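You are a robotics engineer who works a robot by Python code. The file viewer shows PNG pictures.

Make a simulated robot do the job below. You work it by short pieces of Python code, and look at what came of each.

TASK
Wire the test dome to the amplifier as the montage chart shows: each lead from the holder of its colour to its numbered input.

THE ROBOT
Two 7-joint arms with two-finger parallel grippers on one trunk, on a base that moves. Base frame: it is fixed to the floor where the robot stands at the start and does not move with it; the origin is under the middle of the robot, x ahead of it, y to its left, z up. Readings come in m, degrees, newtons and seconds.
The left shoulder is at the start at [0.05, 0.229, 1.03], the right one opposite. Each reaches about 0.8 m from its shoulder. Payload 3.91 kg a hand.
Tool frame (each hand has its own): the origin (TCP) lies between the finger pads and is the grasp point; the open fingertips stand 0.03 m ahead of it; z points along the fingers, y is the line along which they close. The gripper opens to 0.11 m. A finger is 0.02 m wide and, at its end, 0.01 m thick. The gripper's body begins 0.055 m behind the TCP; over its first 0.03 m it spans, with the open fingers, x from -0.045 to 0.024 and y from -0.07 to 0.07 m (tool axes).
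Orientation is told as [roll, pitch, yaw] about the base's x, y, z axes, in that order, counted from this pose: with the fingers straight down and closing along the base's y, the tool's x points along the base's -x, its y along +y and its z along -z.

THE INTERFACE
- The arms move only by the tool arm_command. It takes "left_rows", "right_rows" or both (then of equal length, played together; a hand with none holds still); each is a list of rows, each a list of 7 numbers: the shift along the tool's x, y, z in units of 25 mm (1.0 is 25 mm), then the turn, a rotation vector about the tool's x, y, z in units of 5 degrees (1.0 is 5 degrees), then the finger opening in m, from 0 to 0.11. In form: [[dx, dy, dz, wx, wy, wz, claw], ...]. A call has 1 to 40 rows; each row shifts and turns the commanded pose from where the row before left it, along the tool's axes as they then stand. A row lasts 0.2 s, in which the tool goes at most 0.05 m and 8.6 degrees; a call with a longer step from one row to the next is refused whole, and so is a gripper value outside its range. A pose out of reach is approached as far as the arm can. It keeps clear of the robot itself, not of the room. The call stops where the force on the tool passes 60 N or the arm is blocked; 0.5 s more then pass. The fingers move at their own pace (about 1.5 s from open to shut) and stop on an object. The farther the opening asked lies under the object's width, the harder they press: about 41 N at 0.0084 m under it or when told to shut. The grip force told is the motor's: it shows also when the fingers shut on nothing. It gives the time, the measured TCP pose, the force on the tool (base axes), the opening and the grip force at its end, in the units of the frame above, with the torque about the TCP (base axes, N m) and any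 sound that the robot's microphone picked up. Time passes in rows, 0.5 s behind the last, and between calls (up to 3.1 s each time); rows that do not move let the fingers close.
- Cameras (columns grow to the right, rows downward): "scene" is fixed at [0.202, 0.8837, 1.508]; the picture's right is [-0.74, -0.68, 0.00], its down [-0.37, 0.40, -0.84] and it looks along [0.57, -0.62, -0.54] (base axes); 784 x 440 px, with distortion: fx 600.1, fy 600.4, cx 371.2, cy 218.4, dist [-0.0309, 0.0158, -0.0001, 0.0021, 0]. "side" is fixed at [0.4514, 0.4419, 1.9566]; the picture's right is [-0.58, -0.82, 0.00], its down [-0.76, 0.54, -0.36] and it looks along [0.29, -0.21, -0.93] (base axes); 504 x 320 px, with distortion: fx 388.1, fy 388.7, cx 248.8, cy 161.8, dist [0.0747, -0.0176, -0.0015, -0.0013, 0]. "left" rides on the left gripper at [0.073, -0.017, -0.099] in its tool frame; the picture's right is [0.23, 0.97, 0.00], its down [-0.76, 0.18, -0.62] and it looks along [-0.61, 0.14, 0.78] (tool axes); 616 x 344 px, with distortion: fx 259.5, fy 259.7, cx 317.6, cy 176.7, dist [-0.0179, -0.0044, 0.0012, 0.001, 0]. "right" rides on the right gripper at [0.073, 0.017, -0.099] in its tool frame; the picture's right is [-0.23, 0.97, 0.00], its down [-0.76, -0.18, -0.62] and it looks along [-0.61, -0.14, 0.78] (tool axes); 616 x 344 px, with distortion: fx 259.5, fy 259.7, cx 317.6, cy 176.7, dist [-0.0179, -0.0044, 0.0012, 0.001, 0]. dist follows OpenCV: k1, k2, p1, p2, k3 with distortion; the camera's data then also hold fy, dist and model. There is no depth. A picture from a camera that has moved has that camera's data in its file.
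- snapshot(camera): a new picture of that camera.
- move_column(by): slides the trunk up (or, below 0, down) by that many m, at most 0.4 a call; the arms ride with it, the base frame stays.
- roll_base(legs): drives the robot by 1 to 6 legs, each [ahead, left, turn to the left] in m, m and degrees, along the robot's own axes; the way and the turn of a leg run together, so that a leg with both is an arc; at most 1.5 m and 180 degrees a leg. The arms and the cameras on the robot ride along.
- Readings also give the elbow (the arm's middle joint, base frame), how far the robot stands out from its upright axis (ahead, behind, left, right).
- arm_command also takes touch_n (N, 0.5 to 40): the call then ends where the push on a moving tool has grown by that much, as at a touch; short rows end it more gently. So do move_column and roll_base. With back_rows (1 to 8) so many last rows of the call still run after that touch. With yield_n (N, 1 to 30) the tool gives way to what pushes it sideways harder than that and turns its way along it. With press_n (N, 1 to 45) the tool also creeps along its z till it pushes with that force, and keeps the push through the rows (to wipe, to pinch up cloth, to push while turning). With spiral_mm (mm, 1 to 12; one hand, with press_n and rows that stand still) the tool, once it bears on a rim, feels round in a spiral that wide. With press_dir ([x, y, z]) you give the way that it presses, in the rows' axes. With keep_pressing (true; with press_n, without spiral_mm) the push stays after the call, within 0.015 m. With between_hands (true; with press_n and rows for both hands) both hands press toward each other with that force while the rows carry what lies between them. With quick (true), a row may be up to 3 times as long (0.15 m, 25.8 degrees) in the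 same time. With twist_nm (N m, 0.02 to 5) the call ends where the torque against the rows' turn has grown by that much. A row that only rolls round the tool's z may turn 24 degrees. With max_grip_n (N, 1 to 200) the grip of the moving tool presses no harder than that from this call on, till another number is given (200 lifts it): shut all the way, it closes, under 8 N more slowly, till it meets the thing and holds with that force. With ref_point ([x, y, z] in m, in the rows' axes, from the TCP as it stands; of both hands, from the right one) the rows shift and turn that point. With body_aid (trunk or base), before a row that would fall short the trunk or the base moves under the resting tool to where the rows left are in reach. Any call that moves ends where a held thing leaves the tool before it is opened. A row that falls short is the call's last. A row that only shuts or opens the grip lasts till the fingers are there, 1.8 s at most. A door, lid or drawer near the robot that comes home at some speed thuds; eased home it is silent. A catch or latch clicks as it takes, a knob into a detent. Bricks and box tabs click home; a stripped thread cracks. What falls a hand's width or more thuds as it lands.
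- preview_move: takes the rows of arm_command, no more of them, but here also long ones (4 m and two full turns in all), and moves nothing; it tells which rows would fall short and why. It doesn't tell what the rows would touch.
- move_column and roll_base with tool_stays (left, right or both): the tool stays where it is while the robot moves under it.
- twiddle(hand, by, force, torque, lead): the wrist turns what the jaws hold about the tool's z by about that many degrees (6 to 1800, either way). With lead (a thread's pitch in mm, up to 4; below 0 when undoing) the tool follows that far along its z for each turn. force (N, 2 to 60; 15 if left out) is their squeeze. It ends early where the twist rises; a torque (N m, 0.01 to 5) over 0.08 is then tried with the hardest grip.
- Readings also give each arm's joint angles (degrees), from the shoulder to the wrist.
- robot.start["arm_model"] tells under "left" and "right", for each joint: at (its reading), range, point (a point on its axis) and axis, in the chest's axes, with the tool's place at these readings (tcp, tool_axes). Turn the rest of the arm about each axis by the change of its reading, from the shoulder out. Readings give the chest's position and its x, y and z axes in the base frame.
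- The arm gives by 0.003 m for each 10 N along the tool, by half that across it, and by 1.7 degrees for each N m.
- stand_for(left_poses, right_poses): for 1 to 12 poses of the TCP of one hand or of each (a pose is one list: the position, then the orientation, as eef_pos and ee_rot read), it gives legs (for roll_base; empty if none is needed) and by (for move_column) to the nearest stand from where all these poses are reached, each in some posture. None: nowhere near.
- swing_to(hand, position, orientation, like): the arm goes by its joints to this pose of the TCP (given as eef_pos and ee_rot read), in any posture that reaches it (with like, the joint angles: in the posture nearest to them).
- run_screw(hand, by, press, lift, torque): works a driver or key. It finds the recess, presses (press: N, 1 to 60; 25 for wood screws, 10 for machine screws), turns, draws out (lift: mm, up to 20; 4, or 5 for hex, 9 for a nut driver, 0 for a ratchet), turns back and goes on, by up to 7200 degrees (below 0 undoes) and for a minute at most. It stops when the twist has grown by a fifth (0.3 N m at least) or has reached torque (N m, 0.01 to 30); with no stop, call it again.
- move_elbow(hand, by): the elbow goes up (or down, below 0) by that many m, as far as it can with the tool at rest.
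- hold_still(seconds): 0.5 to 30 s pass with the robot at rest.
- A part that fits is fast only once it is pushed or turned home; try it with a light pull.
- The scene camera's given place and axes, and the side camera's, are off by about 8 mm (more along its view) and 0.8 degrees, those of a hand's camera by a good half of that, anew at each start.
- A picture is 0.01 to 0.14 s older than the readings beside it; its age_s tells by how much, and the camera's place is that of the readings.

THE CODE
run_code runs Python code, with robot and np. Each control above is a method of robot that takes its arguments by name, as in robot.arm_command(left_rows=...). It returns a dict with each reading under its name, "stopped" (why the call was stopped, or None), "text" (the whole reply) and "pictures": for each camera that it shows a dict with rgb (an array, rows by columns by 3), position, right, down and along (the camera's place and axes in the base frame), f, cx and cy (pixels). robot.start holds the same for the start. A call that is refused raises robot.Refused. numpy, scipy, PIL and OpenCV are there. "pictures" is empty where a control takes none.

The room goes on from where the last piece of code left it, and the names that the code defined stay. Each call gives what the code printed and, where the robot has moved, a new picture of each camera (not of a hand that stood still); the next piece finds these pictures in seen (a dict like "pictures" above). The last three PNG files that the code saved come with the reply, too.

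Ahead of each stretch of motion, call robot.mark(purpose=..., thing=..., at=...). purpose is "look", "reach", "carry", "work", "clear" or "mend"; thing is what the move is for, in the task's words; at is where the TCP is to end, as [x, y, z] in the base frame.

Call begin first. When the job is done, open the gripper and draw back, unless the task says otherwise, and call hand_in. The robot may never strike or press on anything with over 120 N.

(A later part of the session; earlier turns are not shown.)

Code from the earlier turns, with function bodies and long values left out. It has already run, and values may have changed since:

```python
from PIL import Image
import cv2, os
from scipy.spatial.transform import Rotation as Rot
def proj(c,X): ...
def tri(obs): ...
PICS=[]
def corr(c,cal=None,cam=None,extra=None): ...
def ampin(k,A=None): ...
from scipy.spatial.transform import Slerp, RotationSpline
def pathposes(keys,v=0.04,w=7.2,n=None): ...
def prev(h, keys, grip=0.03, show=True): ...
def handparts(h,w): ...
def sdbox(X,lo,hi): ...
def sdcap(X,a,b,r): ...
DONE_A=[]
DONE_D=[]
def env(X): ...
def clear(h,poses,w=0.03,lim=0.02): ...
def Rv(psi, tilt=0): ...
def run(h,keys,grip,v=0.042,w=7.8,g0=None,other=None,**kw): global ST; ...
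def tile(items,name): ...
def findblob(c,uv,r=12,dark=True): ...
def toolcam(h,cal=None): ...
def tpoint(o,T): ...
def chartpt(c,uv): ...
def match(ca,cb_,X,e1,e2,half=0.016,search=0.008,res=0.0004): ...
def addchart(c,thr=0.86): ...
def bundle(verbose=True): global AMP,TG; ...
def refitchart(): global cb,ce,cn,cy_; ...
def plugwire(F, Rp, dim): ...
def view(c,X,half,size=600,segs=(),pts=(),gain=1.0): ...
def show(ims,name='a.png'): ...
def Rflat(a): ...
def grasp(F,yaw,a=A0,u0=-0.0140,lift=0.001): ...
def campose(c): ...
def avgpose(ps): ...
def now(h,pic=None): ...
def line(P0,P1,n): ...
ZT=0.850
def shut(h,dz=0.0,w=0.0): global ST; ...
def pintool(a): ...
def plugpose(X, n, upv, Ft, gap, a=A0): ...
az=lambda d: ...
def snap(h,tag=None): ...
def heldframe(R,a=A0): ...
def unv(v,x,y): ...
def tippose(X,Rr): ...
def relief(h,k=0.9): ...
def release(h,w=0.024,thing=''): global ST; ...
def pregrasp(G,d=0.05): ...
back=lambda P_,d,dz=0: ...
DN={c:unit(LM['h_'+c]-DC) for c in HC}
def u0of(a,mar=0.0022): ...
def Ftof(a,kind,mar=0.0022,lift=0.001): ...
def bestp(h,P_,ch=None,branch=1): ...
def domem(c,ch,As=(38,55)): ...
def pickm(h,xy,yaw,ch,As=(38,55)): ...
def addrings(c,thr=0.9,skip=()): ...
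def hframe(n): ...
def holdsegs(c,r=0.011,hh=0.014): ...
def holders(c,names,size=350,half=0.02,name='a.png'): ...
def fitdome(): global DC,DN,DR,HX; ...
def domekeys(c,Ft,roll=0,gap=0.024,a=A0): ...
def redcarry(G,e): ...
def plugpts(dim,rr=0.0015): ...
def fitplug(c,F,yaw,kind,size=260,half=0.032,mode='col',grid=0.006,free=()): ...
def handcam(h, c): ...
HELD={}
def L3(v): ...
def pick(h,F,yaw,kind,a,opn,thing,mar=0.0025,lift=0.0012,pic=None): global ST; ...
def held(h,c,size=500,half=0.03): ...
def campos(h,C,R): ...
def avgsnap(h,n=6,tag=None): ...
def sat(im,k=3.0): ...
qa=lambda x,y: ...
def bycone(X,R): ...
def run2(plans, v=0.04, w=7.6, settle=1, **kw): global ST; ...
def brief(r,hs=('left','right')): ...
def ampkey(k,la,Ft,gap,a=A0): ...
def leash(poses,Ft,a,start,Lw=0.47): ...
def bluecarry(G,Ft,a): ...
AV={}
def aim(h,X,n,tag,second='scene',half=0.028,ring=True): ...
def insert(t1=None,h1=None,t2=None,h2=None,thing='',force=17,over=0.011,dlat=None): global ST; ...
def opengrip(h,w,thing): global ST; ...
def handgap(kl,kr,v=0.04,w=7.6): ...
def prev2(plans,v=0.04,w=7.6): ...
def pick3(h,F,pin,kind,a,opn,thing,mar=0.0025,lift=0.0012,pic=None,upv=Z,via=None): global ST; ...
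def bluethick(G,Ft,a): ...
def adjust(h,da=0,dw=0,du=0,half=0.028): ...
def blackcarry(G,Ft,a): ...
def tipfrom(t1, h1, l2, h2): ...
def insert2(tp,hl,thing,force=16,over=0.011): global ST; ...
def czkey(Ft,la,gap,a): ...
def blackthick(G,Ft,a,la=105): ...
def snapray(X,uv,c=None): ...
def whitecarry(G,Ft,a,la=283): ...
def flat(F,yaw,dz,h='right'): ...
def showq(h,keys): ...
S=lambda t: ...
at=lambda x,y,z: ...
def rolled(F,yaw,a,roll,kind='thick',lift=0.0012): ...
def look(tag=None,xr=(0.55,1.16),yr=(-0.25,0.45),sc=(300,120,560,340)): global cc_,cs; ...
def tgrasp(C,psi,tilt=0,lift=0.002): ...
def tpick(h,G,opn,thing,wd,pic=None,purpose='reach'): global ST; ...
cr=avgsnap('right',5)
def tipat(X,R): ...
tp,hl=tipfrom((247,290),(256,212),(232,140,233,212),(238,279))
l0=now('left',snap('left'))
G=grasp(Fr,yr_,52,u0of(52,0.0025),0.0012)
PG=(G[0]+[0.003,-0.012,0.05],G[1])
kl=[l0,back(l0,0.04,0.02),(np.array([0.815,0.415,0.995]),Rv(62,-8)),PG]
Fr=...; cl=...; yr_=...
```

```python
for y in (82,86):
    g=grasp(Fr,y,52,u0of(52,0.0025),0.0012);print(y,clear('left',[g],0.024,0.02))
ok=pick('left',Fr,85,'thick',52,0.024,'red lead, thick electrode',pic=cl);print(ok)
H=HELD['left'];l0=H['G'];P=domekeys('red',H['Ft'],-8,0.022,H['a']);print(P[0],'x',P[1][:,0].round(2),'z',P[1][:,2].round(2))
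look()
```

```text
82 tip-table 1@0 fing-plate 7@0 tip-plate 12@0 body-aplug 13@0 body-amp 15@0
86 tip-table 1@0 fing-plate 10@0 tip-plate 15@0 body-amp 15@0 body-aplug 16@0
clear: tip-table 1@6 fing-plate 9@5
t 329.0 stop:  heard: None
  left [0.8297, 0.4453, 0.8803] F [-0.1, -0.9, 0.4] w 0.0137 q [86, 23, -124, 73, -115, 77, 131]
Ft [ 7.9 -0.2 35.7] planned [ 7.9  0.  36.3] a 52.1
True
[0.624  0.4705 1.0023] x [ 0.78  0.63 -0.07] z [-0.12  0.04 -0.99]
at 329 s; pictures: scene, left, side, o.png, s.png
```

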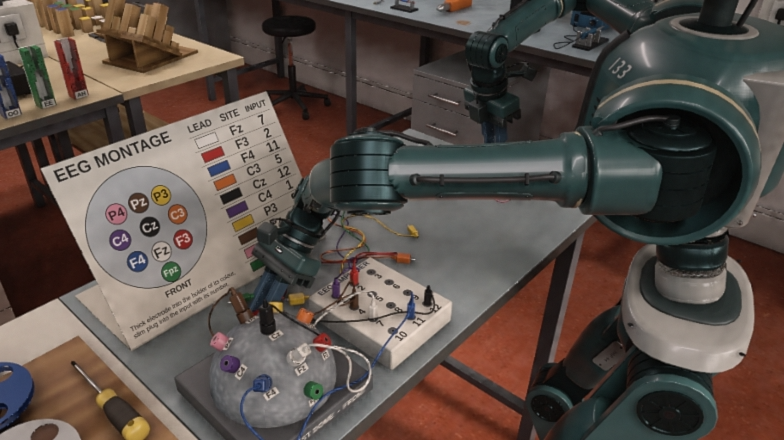

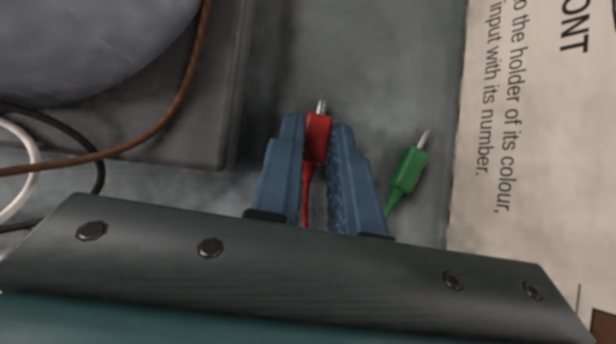

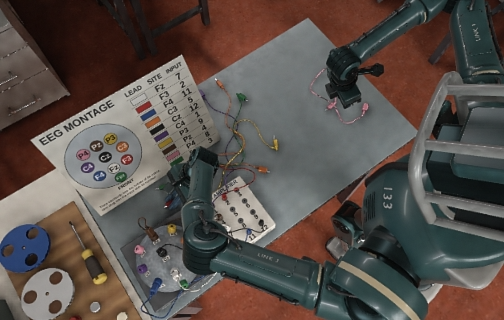

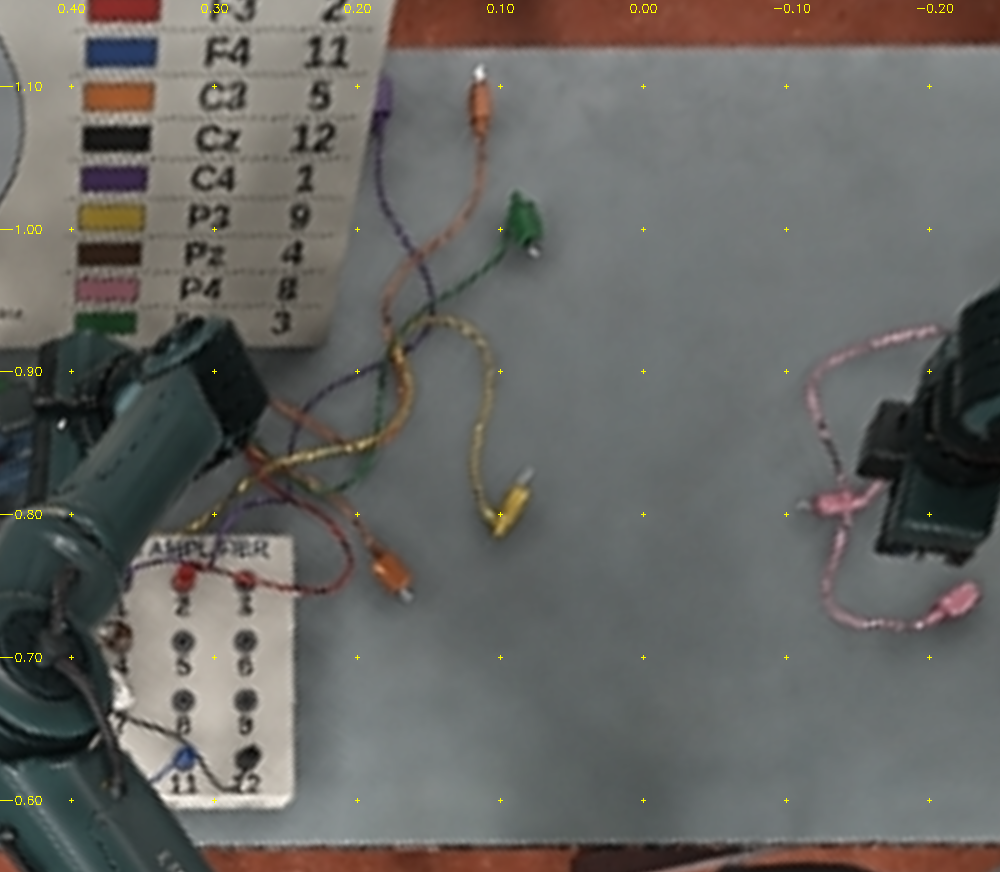

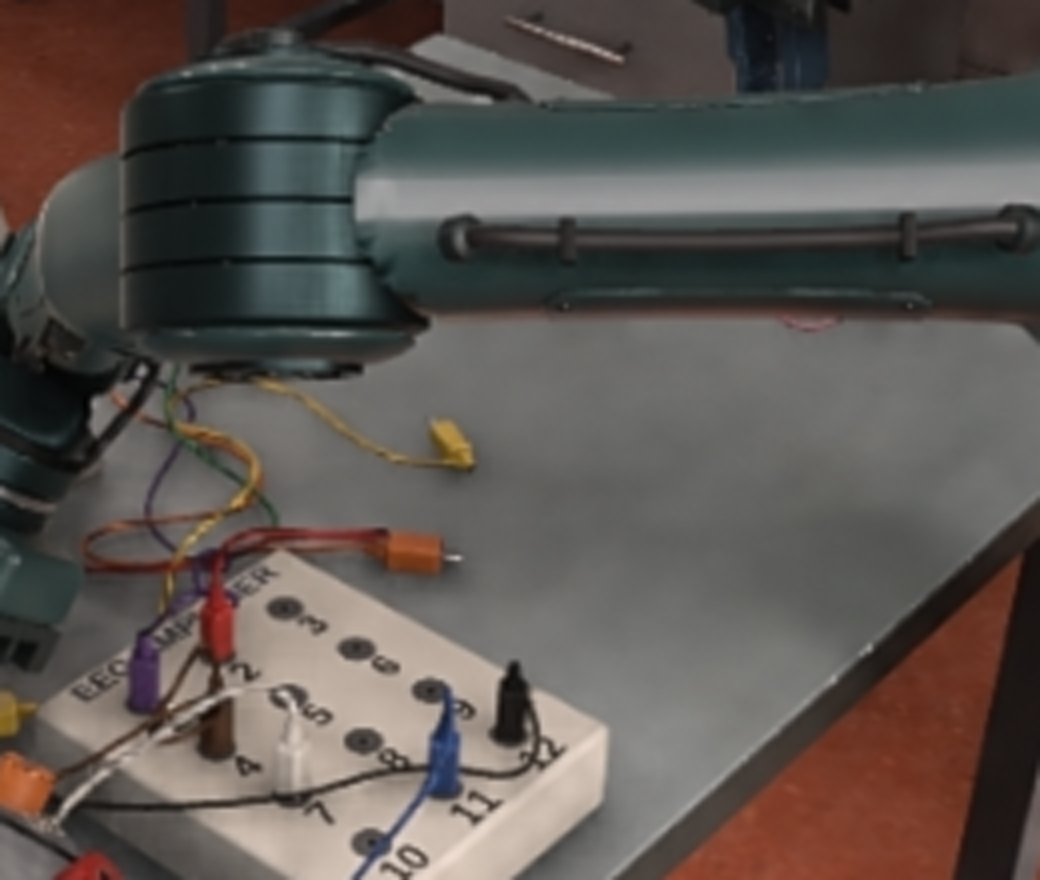

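```python
c=handcam('left',PICS[-1]);print(PICS[-1].get('tag'))
X=np.array([0.83,0.26,0.858]);cs=corr(avgsnap('side',12));cc_=corr(avgsnap('scene',12))
show([view(c,X,0.05,500,gain=1.4),view(cs,X,0.05,500,gain=1.4),view(cc_,X,0.05,500,gain=1.4)])
```

```text
purple_aim
at 329 s; pictures: a.png
```

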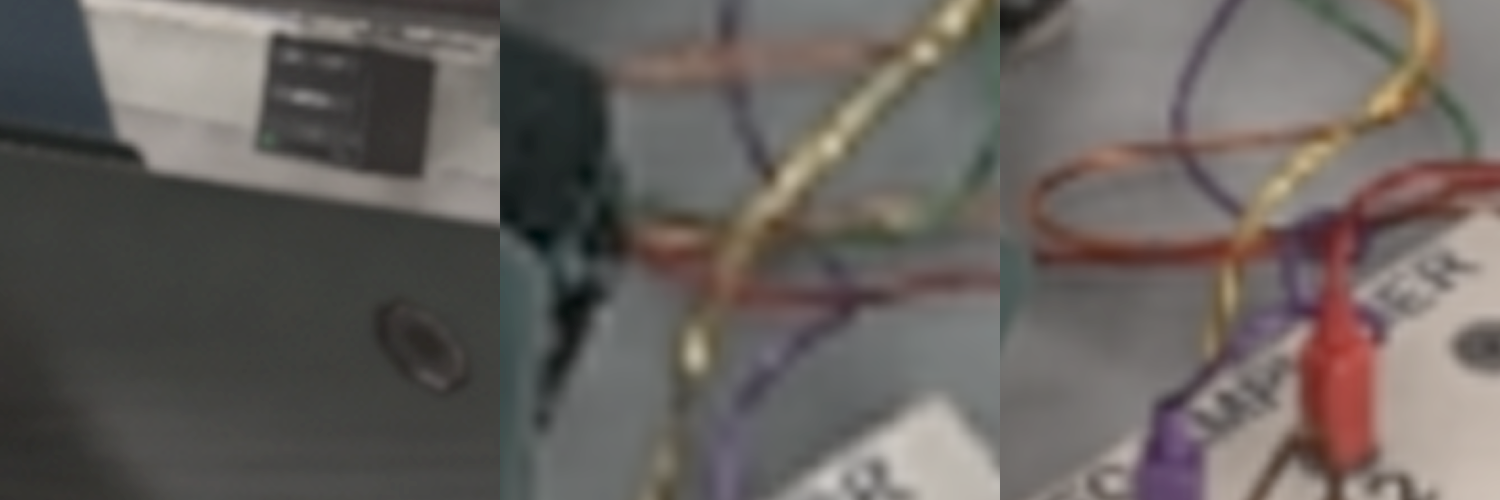

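```python
im=PICS[-1]['rgb'][10:150,440:616];im=cv2.resize(im,None,fx=7,fy=7,interpolation=cv2.INTER_CUBIC);Image.fromarray(np.clip(255*(im/255.)**(1/1.4),0,255).astype(np.uint8)).save('a.png')
```

```text
at 329 s; pictures: a.png
```

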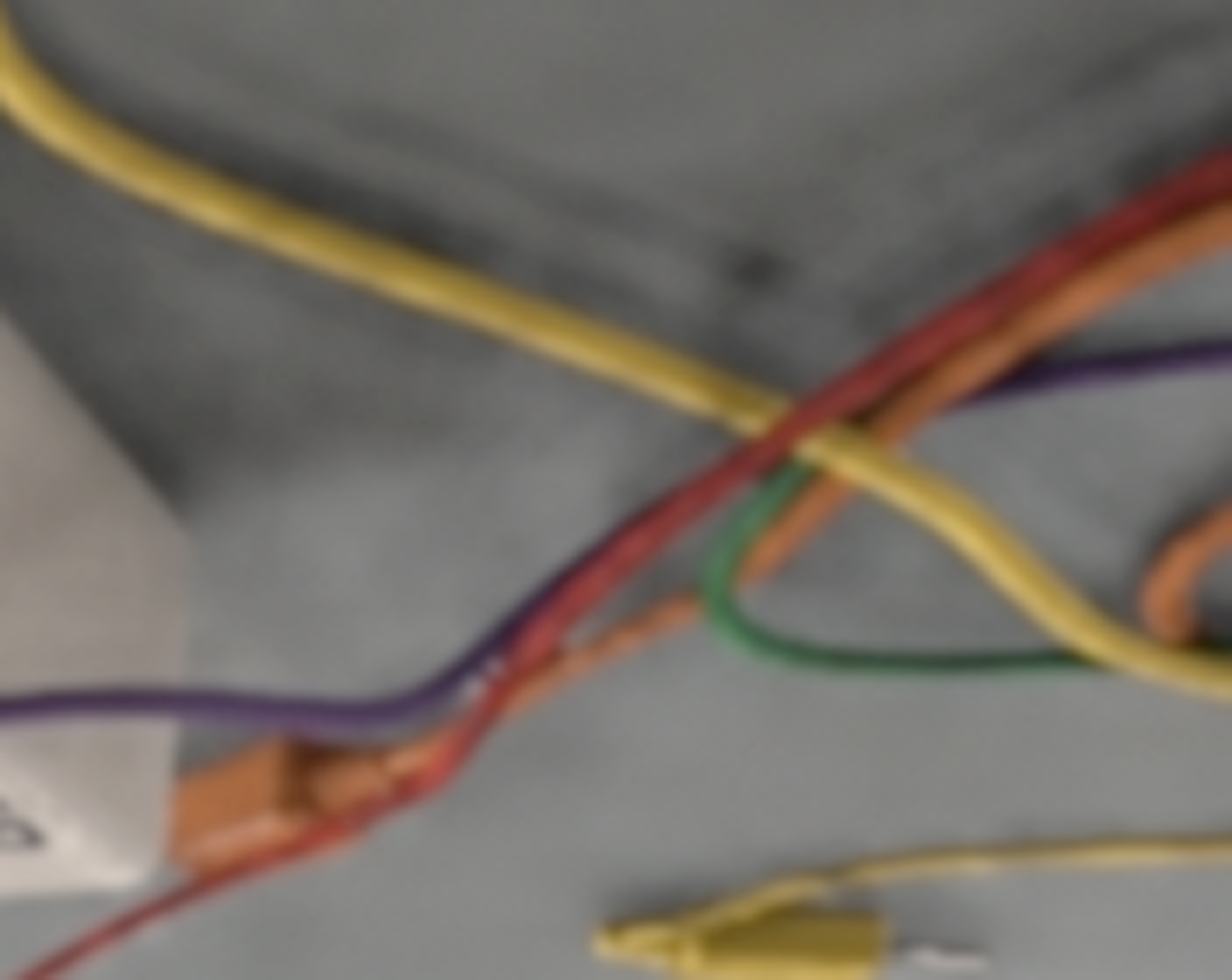

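```python
A2=ampin(2)+[0,0,0.036]
kl=[l0,(np.array([0.83,0.45,0.96]),l0[1]),(np.array([0.815,0.47,1.12]),Rv(75,35)),(np.array([0.755,0.455,1.32]),Rv(50,40)),(np.array([0.685,0.44,1.27]),Rv(35,35)),(np.array([0.625,0.435,1.14]),Rv(35,18)),(P[0]+0.04*DN['red']+[0,0,0.02],P[1]),P]
print([round(np.linalg.norm(k[0]-A2),3) for k in kl]);showq('left',kl)
print(clear('left',pathposes(kl),0.014,0.03));prev('left',kl,0.0)
```

```text
[np.float64(0.156), np.float64(0.155), np.float64(0.249), np.float64(0.41), np.float64(0.362), np.float64(0.263), np.float64(0.22), np.float64(0.199)]
[0.83  0.445 0.88 ] 32 [  80.   26. -113.   73. -124.   83.  129.]
[0.83 0.45 0.96] 26 [  91.   30. -113.   81. -118.   89.  126.]
[0.815 0.47  1.12 ] 25 [ 115.   39. -117.   93. -104.   90.  110.]
[0.755 0.455 1.32 ] 21 [ 143.   48. -113.  102.  -94.   94.   79.]
[0.685 0.44  1.27 ] 19 [ 151.   64. -118.  121.  -88.   90.   70.]
[0.625 0.435 1.14 ] 11 [103.  79. -83. 133. -92.  98.  72.]
[0.602 0.45  1.049] 21 [ 110.   76. -110.  123.  -85.   94.   68.]
[0.624 0.47  1.002] 26 [  97.   74. -105.  116.  -91.   89.   64.]
fing-plate 16@0 tip-table 19@0 tip-plate 20@0 tip-hold 24@24 body-aplug 25@0
rows 25 | own: margin 11 step 8 end [ 105.   73. -115.  116.  -89.   86.   64.] | every row is in reach
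at 329 s; pictures: scene, side
```

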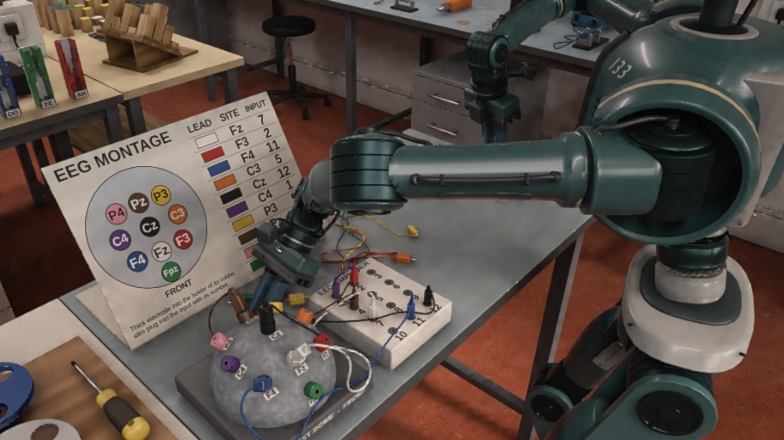

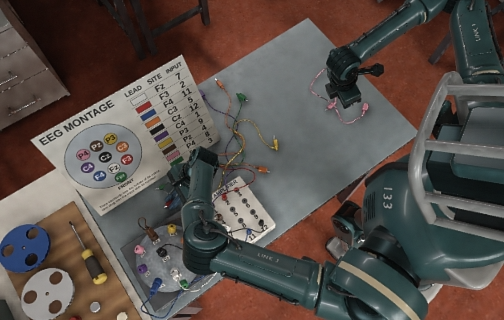

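```python
kl[3]=(np.array([0.755,0.455,1.37]),Rv(50,44))
if prev('left',kl,0.0):
    robot.mark(purpose='carry',thing='red lead, thick electrode to F3',at=L3(P[0]))
    run2({'left':(kl[:4],0.0)},v=0.035,settle=0)
    look(yr=(-0.1,0.68),sc=(200,130,480,400))
```

```text
rows 27 | own: margin 11 step 8 end [ 105.   73. -115.  116.  -89.   86.   64.] | every row is in reach
t 332.8 stop:  heard: None
  left [0.7531, 0.4551, 1.371] F [-0.3, -0.1, -0.7] w 0.0138 q [141, 46, -104, 96, -97, 101, 74]
left off [-1.9  0.1  1. ] 0.1 rows 17
at 333 s; pictures: scene, left, side, o.png, s.png
```

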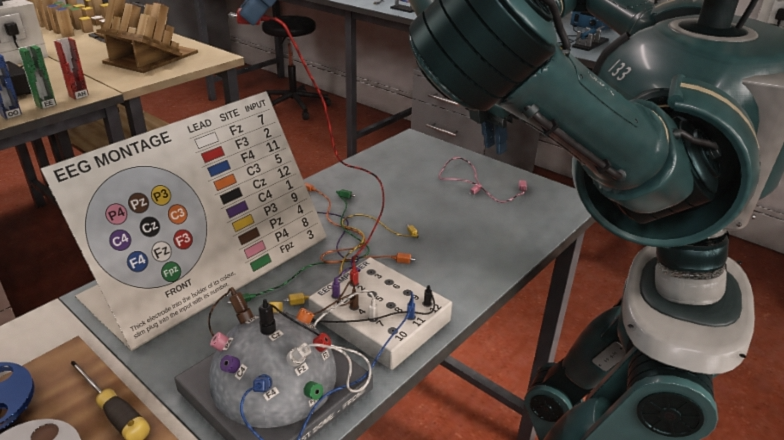

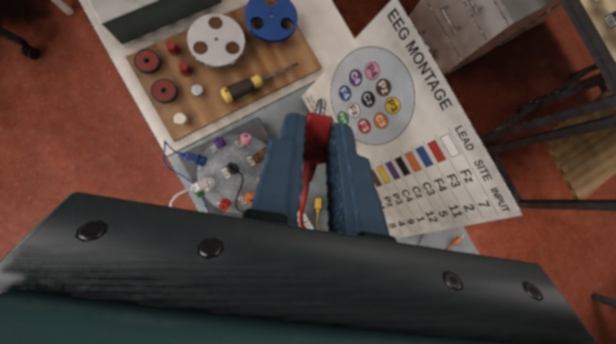

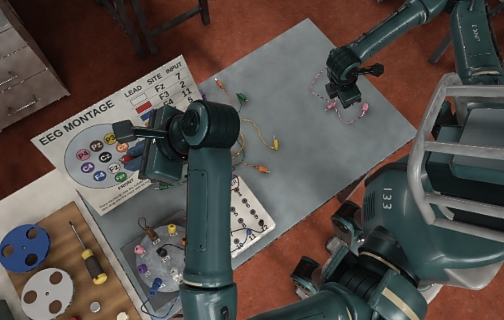

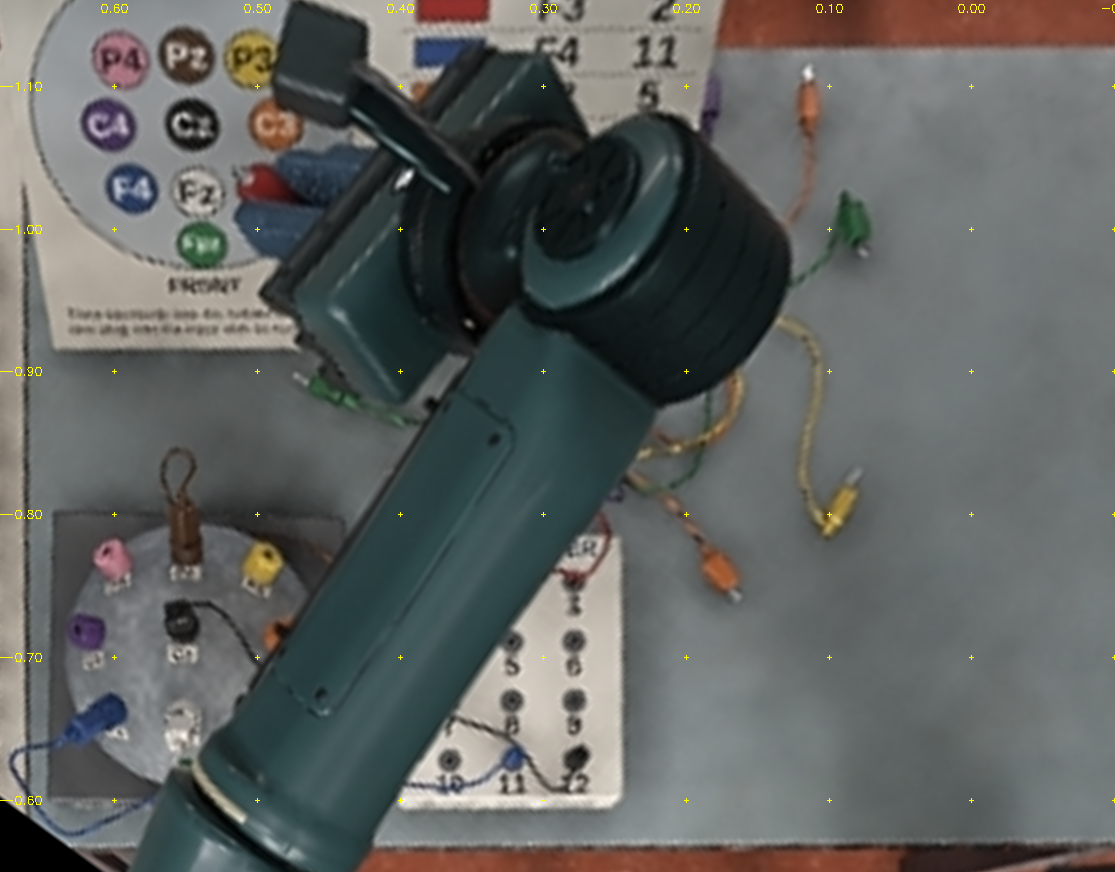

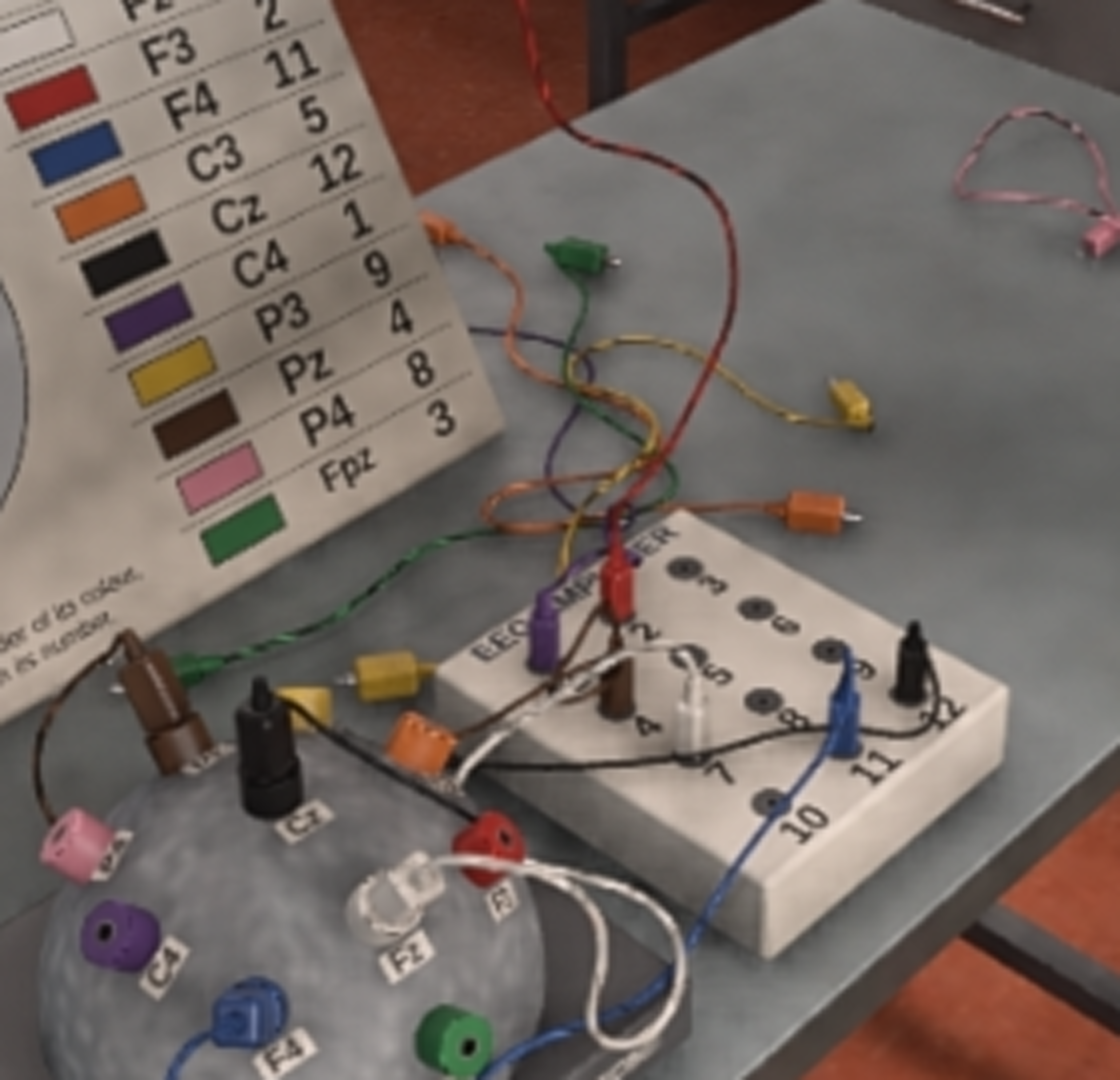

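```python
l0=now('left',snap('left'))
kl=[l0,(np.array([0.64,0.53,1.33]),Rv(50,42)),(np.array([0.555,0.575,1.19]),Rv(55,30)),(np.array([0.565,0.50,1.09]),Rv(48,14)),(P[0]+0.035*DN['red']+[0,0,0.012],P[1]),P]
print([round(np.linalg.norm(k[0]-A2),3) for k in kl]);showq('left',kl)
print(clear('left',pathposes(kl),0.014,0.03))
if prev('left',kl,0.0):
    run2({'left':(kl,0.0)},v=0.035)
    seen['left']=avgsnap('left',3)
    aim('left',HX['red'],DN['red'],'redD_aim',second='scene');look(yr=(-0.1,0.68),sc=(200,130,480,400))
```

```text
[np.float64(0.458), np.float64(0.459), np.float64(0.405), np.float64(0.294), np.float64(0.214), np.float64(0.199)]
[0.754 0.455 1.371] 18 [ 146.   45. -111.   97.  -94.   97.   74.]
[0.64 0.53 1.33] 10 [ 152.   72. -110.  114.  -98.  105.   66.]
[0.555 0.575 1.19 ] -1 None
[0.565 0.5   1.09 ] -1 None
[0.605 0.452 1.038] 22 [ 107.   76. -109.  122.  -86.   93.   67.]
[0.624 0.47  1.002] 26 [  98.   74. -105.  115.  -90.   89.   64.]
tip-hold 24@17
rows 18 | own: margin 4 step 21 end [ 106.   73. -115.  115.  -89.   86.   64.] | every row is in reach
t 337.2 stop:  heard: None
  left [0.6262, 0.4707, 1.0021] F [0.7, 0.0, 0.1] w 0.0138 q [111, 71, -122, 115, -87, 83, 63]
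left off [ 2.2  0.2 -0.2] 0.16 rows 20
ring 0.17 [ 4.8 -2.6]
tip-hole [-4.8 -6.7  7.9] along 11.3 tilt 0.1
at 337 s; pictures: scene, left, side, a.png, o.png, s.png
```

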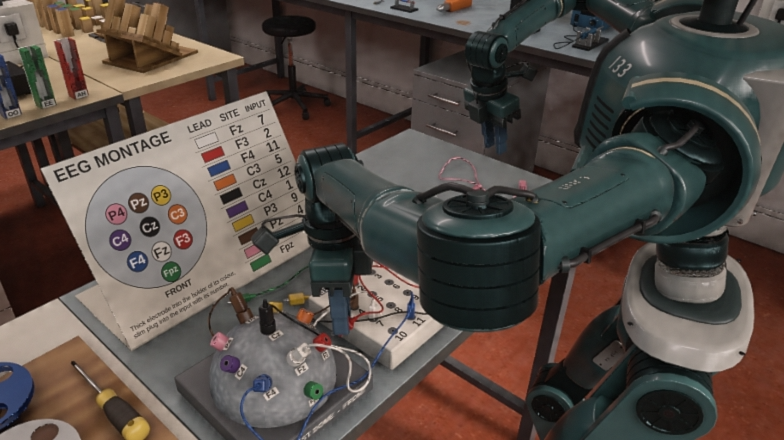

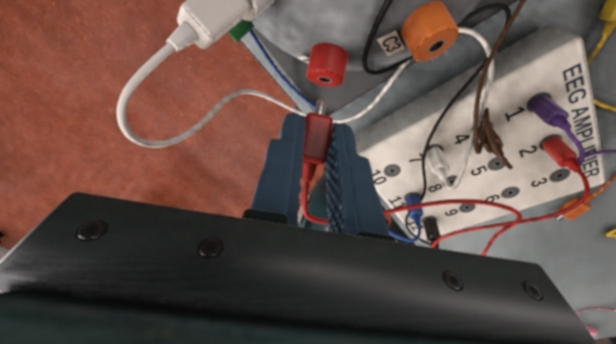

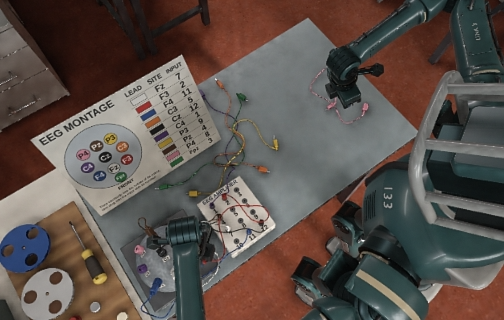

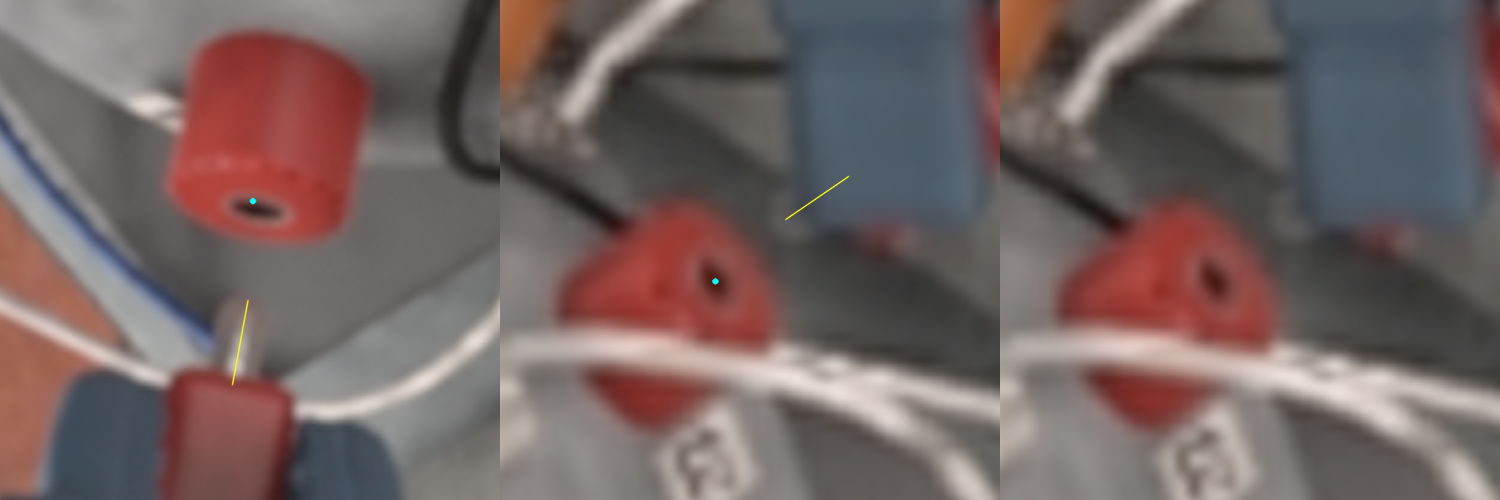

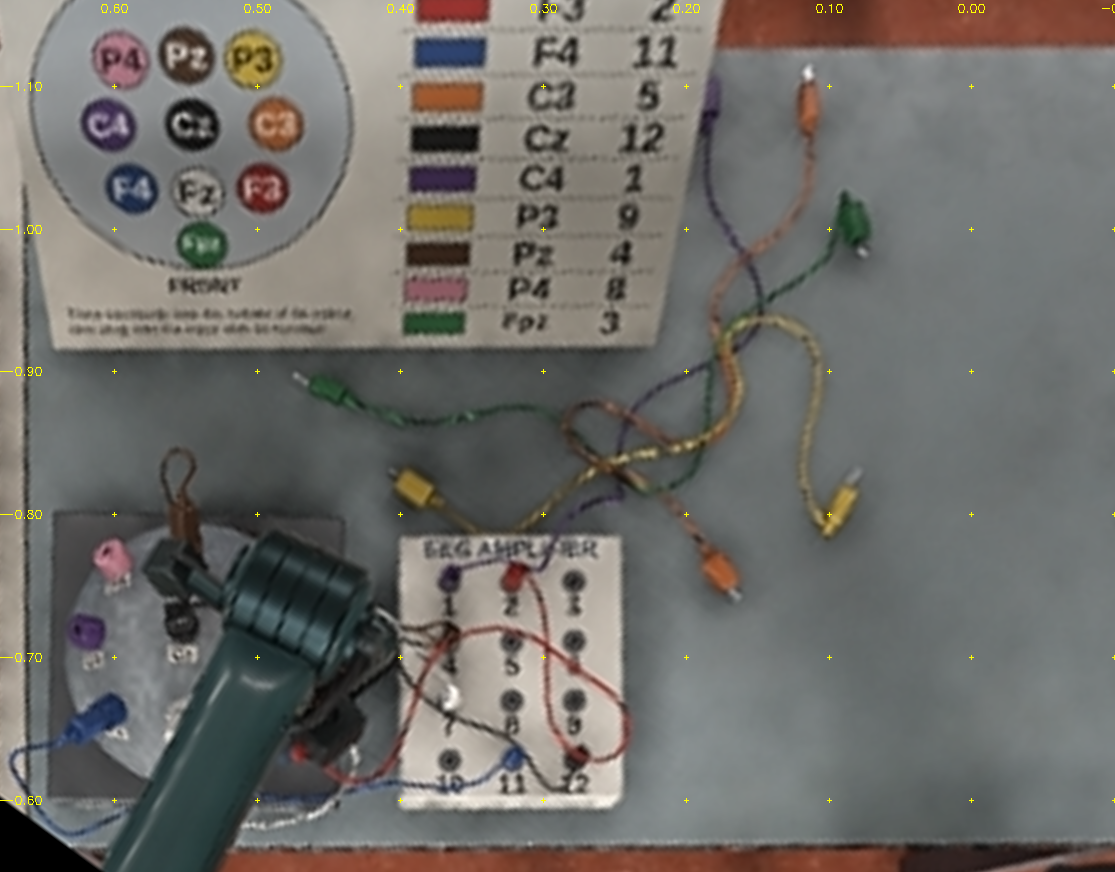

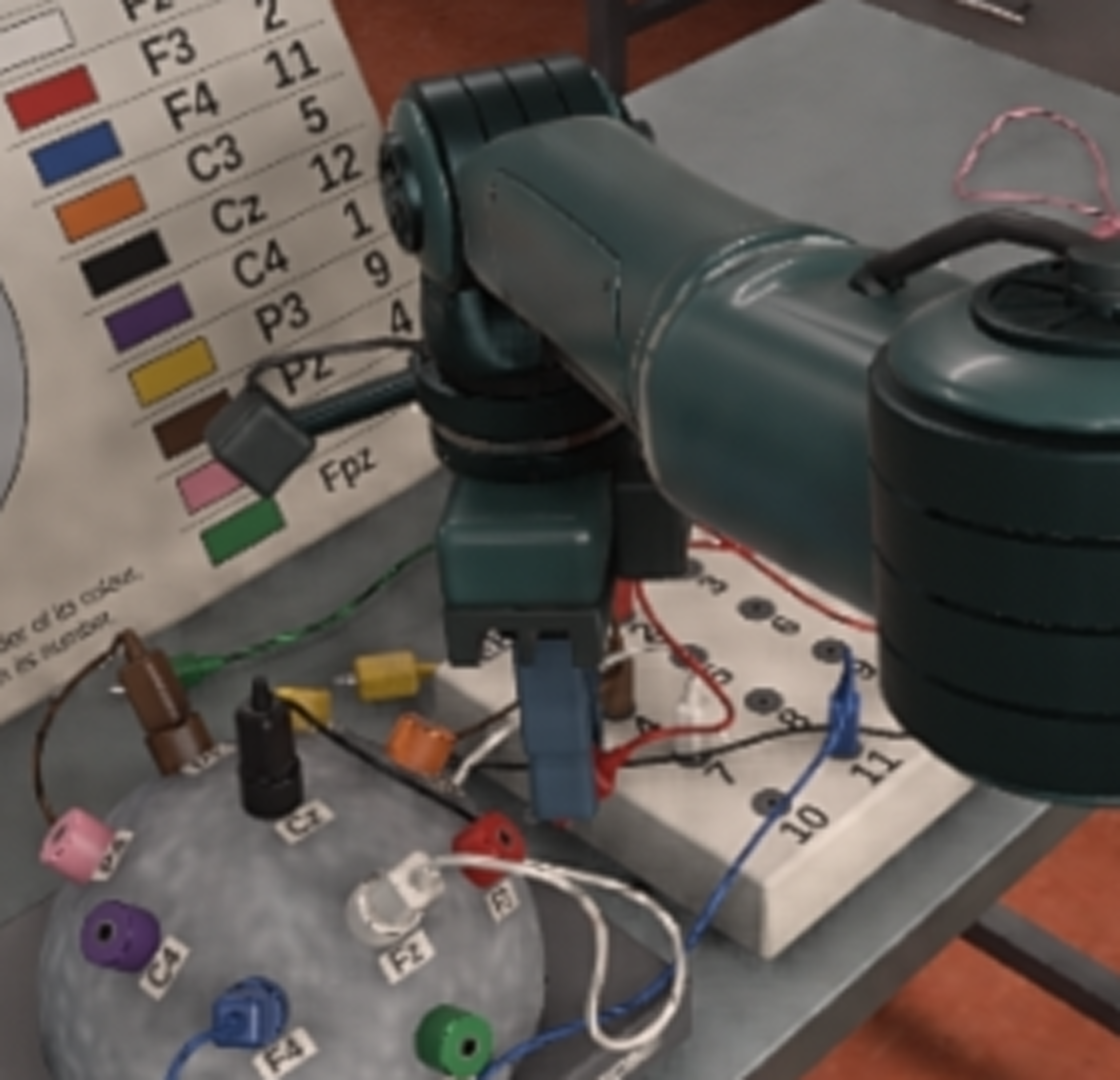

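```python
def opix(u,v,xr=(0.55,1.16),yr=(-0.1,0.68),res=0.0007,z=ZT+0.003): return np.array([xr[1]-v*res,yr[1]-u*res,z])
sp=[(305,757),(335,775),(365,781),(395,752),(415,700),(440,650),(470,632),(505,629),(545,648),(580,672),(615,695),(628,725),(615,755),(585,757),(556,730),(547,690),(547,640),(540,595),(525,572)]
lp=np.array([(310,218),(385,215),(410,207),(450,201),(490,203),(515,210),(520,218),(503,230),(490,245),(480,262),(440,262),(432,246),(440,238),(470,230),(520,221),(555,215),(580,203),(586,185),(580,168)],float)
lpp=np.concatenate([np.linspace(a,b,15) for a,b in zip(lp[:-1],lp[1:])]);ch=AV['ch']
for s in sp:
    uv=proj(cs,opix(*s))[0];res=[tri([(cs,uv),(ch,q)]) for q in lpp];er=np.array([np.abs(r[1]).max() for r in res])
    idx=[i for i in range(1,len(er)-1) if er[i]<=er[i-1] and er[i]<er[i+1] and er[i]<0.003]
    print(s,[(lpp[i].round().tolist(),res[i][0].round(3).tolist()) for i in idx])
```

```text
(305, 757) []
(335, 775) []
(365, 781) [([321.0, 218.0], [0.594, 0.427, 0.986])]
(395, 752) [([364.0, 216.0], [0.613, 0.408, 0.979])]
(415, 700) [([421.0, 205.0], [0.647, 0.395, 0.976])]
(440, 650) [([481.0, 203.0], [0.677, 0.38, 0.976]), ([490.0, 203.0], [0.679, 0.38, 0.977]), ([488.0, 249.0], [0.67, 0.382, 1.007]), ([480.0, 262.0], [0.667, 0.383, 1.014]), ([484.0, 227.0], [0.673, 0.381, 0.994])]
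(470, 632) [([510.0, 208.0], [0.689, 0.361, 0.972]), ([515.0, 210.0], [0.69, 0.361, 0.974]), ([513.0, 223.0], [0.687, 0.362, 0.983]), ([503.0, 230.0], [0.683, 0.363, 0.987]), ([513.0, 222.0], [0.687, 0.362, 0.982]), ([520.0, 221.0], [0.689, 0.362, 0.982])]
(505, 629) [([520.0, 218.0], [0.693, 0.338, 0.964]), ([520.0, 221.0], [0.692, 0.339, 0.967])]
(545, 648) [([504.0, 207.0], [0.69, 0.308, 0.929]), ([507.0, 227.0], [0.684, 0.311, 0.95]), ([503.0, 230.0], [0.682, 0.312, 0.952]), ([506.0, 224.0], [0.685, 0.311, 0.946])]
(580, 672) [([487.0, 203.0], [0.68, 0.281, 0.897]), ([490.0, 203.0], [0.681, 0.281, 0.897]), ([494.0, 241.0], [0.671, 0.288, 0.943]), ([490.0, 245.0], [0.668, 0.289, 0.947]), ([491.0, 226.0], [0.674, 0.285, 0.927])]
(615, 695) [([476.0, 202.0], [0.67, 0.252, 0.867]), ([483.0, 257.0], [0.656, 0.265, 0.942]), ([480.0, 262.0], [0.654, 0.266, 0.947]), ([481.0, 228.0], [0.663, 0.259, 0.907])]
(628, 725) [([461.0, 202.0], [0.654, 0.239, 0.848]), ([466.0, 262.0], [0.638, 0.256, 0.937]), ([461.0, 232.0], [0.644, 0.249, 0.898])]
(615, 755) [([441.0, 202.0], [0.633, 0.248, 0.846]), ([443.0, 262.0], [0.619, 0.264, 0.936]), ([440.0, 262.0], [0.618, 0.264, 0.936]), ([442.0, 237.0], [0.624, 0.258, 0.903])]
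(585, 757) [([433.0, 204.0], [0.628, 0.272, 0.865]), ([433.0, 248.0], [0.618, 0.282, 0.93]), ([433.0, 245.0], [0.619, 0.282, 0.926])]
(556, 730) [([441.0, 202.0], [0.642, 0.296, 0.889]), ([443.0, 262.0], [0.63, 0.306, 0.962]), ([440.0, 262.0], [0.629, 0.306, 0.962]), ([444.0, 237.0], [0.635, 0.302, 0.935])]
(547, 690) [([467.0, 202.0], [0.666, 0.304, 0.908]), ([474.0, 262.0], [0.653, 0.313, 0.972]), ([470.0, 230.0], [0.659, 0.309, 0.941])]
(547, 640) [([511.0, 209.0], [0.694, 0.308, 0.932]), ([515.0, 210.0], [0.694, 0.308, 0.934]), ([514.0, 222.0], [0.69, 0.309, 0.946]), ([513.0, 222.0], [0.69, 0.309, 0.946]), ([520.0, 221.0], [0.692, 0.309, 0.946])]
(540, 595) [([559.0, 213.0], [0.717, 0.315, 0.953])]
(525, 572) [([582.0, 197.0], [0.732, 0.324, 0.953]), ([586.0, 185.0], [0.737, 0.323, 0.944])]
at 337 s; pictures: none, as the robot has not moved
```

```python
tp,hl=tipfrom((244,303),(255,208),(284,219),(215,279))
print(insert2(tp,hl,'red lead, thick electrode into F3'))
```

```text
tip vs model u,v,w [-0.5 -0.3  0.1] own shift [ 0.2  0.8 -0.2]
shift [-1.   0.1 -0.7] gap 11.1
t 340.7 stop: stopped in row 15 (left hand): the force on the tool changed by as much as was asked; the  heard: snap
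  left [0.636, 0.4816, 0.9873] F [-3.7, -2.5, 2.8] w 0.0138 q [108, 69, -122, 110, -88, 81, 61]
depth 10.2 side [-0.6  0.  -0.5]
snap
at 341 s; pictures: scene, left, side, a.png
```

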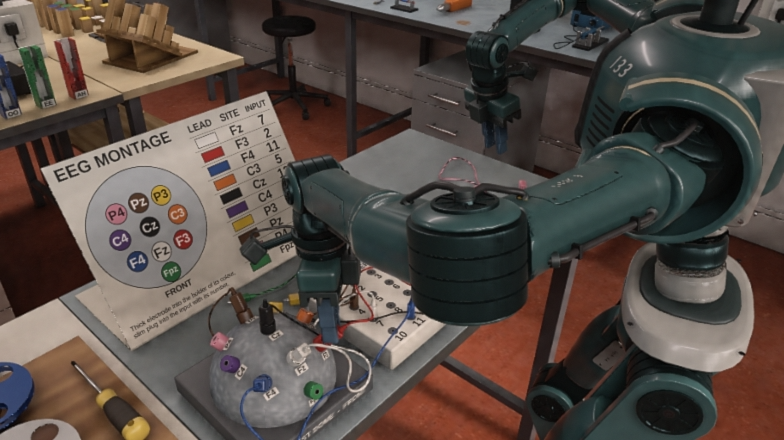

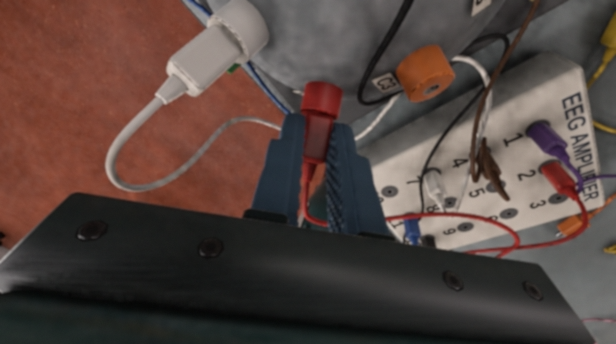

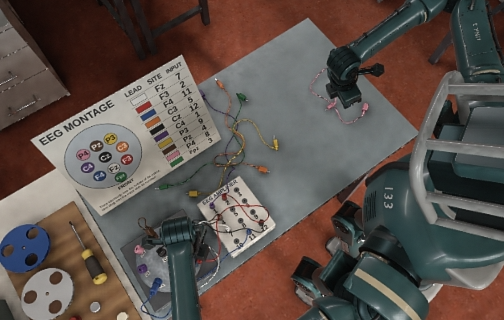

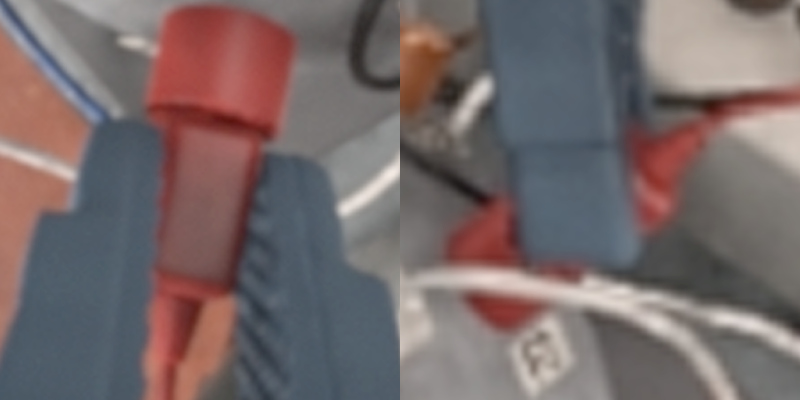

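```python
DONE_D.append('red')
opengrip('left',0.026,'red lead, thick electrode')
cs=corr(avgsnap('side',6));Fs,ys,v=fitplug(cs,(0.817,0.083),-28,'slim',grid=0.005)
l0=now('left',snap('left'));r0=now('right',snap('right'))
WAIT2=(np.array([0.80,0.56,1.12]),Rv(20,-5))
kl=[l0,back(l0,0.045,0.02),(np.array([0.69,0.50,1.125]),Rv(30,-6)),WAIT2]
G=grasp(Fs,ys,38,u0of(38,0.0025),0.0025);PG=pregrasp(G,0.045)
kr=[r0,(np.array([0.765,0.03,0.99]),Slerp([0,1],Rot.from_matrix([r0[1],PG[1]]))(.65).as_matrix()),PG]
showq('left',kl[2:]);showq('right',kr+[G]);print(clear('left',pathposes(kl),0.026,0.025),'|',clear('right',pathposes(kr)+[G],0.021,0.03),'gap',handgap(kl,kr))
if prev2({'left':kl,'right':kr}):
    robot.mark(purpose='reach',thing='yellow lead, slim plug',at=L3(PG[0]))
    run2({'left':(kl,0.026),'right':(kr,0.020)})
    cr=avgsnap('right',4);ch=handcam('right',cr)
    Fs,ys,vw=fitplug(ch,Fs,ys,'slim',grid=0.004);show([vw,view(ch,Fs,0.06,500,gain=1.2)])
```

```text
t 341.4 stop:  heard: None
  left [0.6362, 0.4818, 0.9872] F [0.0, -0.5, -0.6] w 0.0256 q [108, 69, -122, 111, -88, 81, 61]
fit [0.8161 0.0869 0.8551] yaw -29.2 moved [-0.9  3.9  0. ] 
[0.69  0.5   1.125] 22 [ 128.   61. -125.   95.  -69.   92.   42.]
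[0.8  0.56 1.12] 22 [ 114.   40. -125.   54.  -63.   91.   12.]
[ 0.759 -0.1    1.011] 20 [ 112.   48. -123.  124.   96.  -84.   11.]
[0.765 0.03  0.99 ] 22 [ 108.    5. -125.  112.   86.  -91.   -4.]
[0.774 0.11  0.924] 13 [  93.  -10. -129.   96.   66.  -98.  -23.]
[0.788 0.102 0.879] 15 [  82.   -6. -127.   90.   55. -100.  -26.]
tip-dplug 4@0 tip-hold 21@0 | tip-table 2@14 fing-table 17@14 body-table 26@14 gap 0.26546951996280477
every row is in reach
t 344.6 stop:  heard: None
  left [0.7977, 0.561, 1.1211] F [0.3, 0.0, 0.2] w 0.0256 q [107, 42, -110, 54, -73, 95, 14]
  right [0.775, 0.1107, 0.9237] F [0.1, -0.3, -0.1] w 0.0202 q [92, -10, -128, 95, 65, -98, -22]
left off [-2.3  1.   1.1] 0.42 rows 14
right off [0.7 0.5 0.2] 0.19 rows 14
fit [0.8186 0.0875 0.8551] yaw -27.8 moved [2.5 0.6 0. ]
at 345 s; pictures: scene, right, left, side, a.png
```

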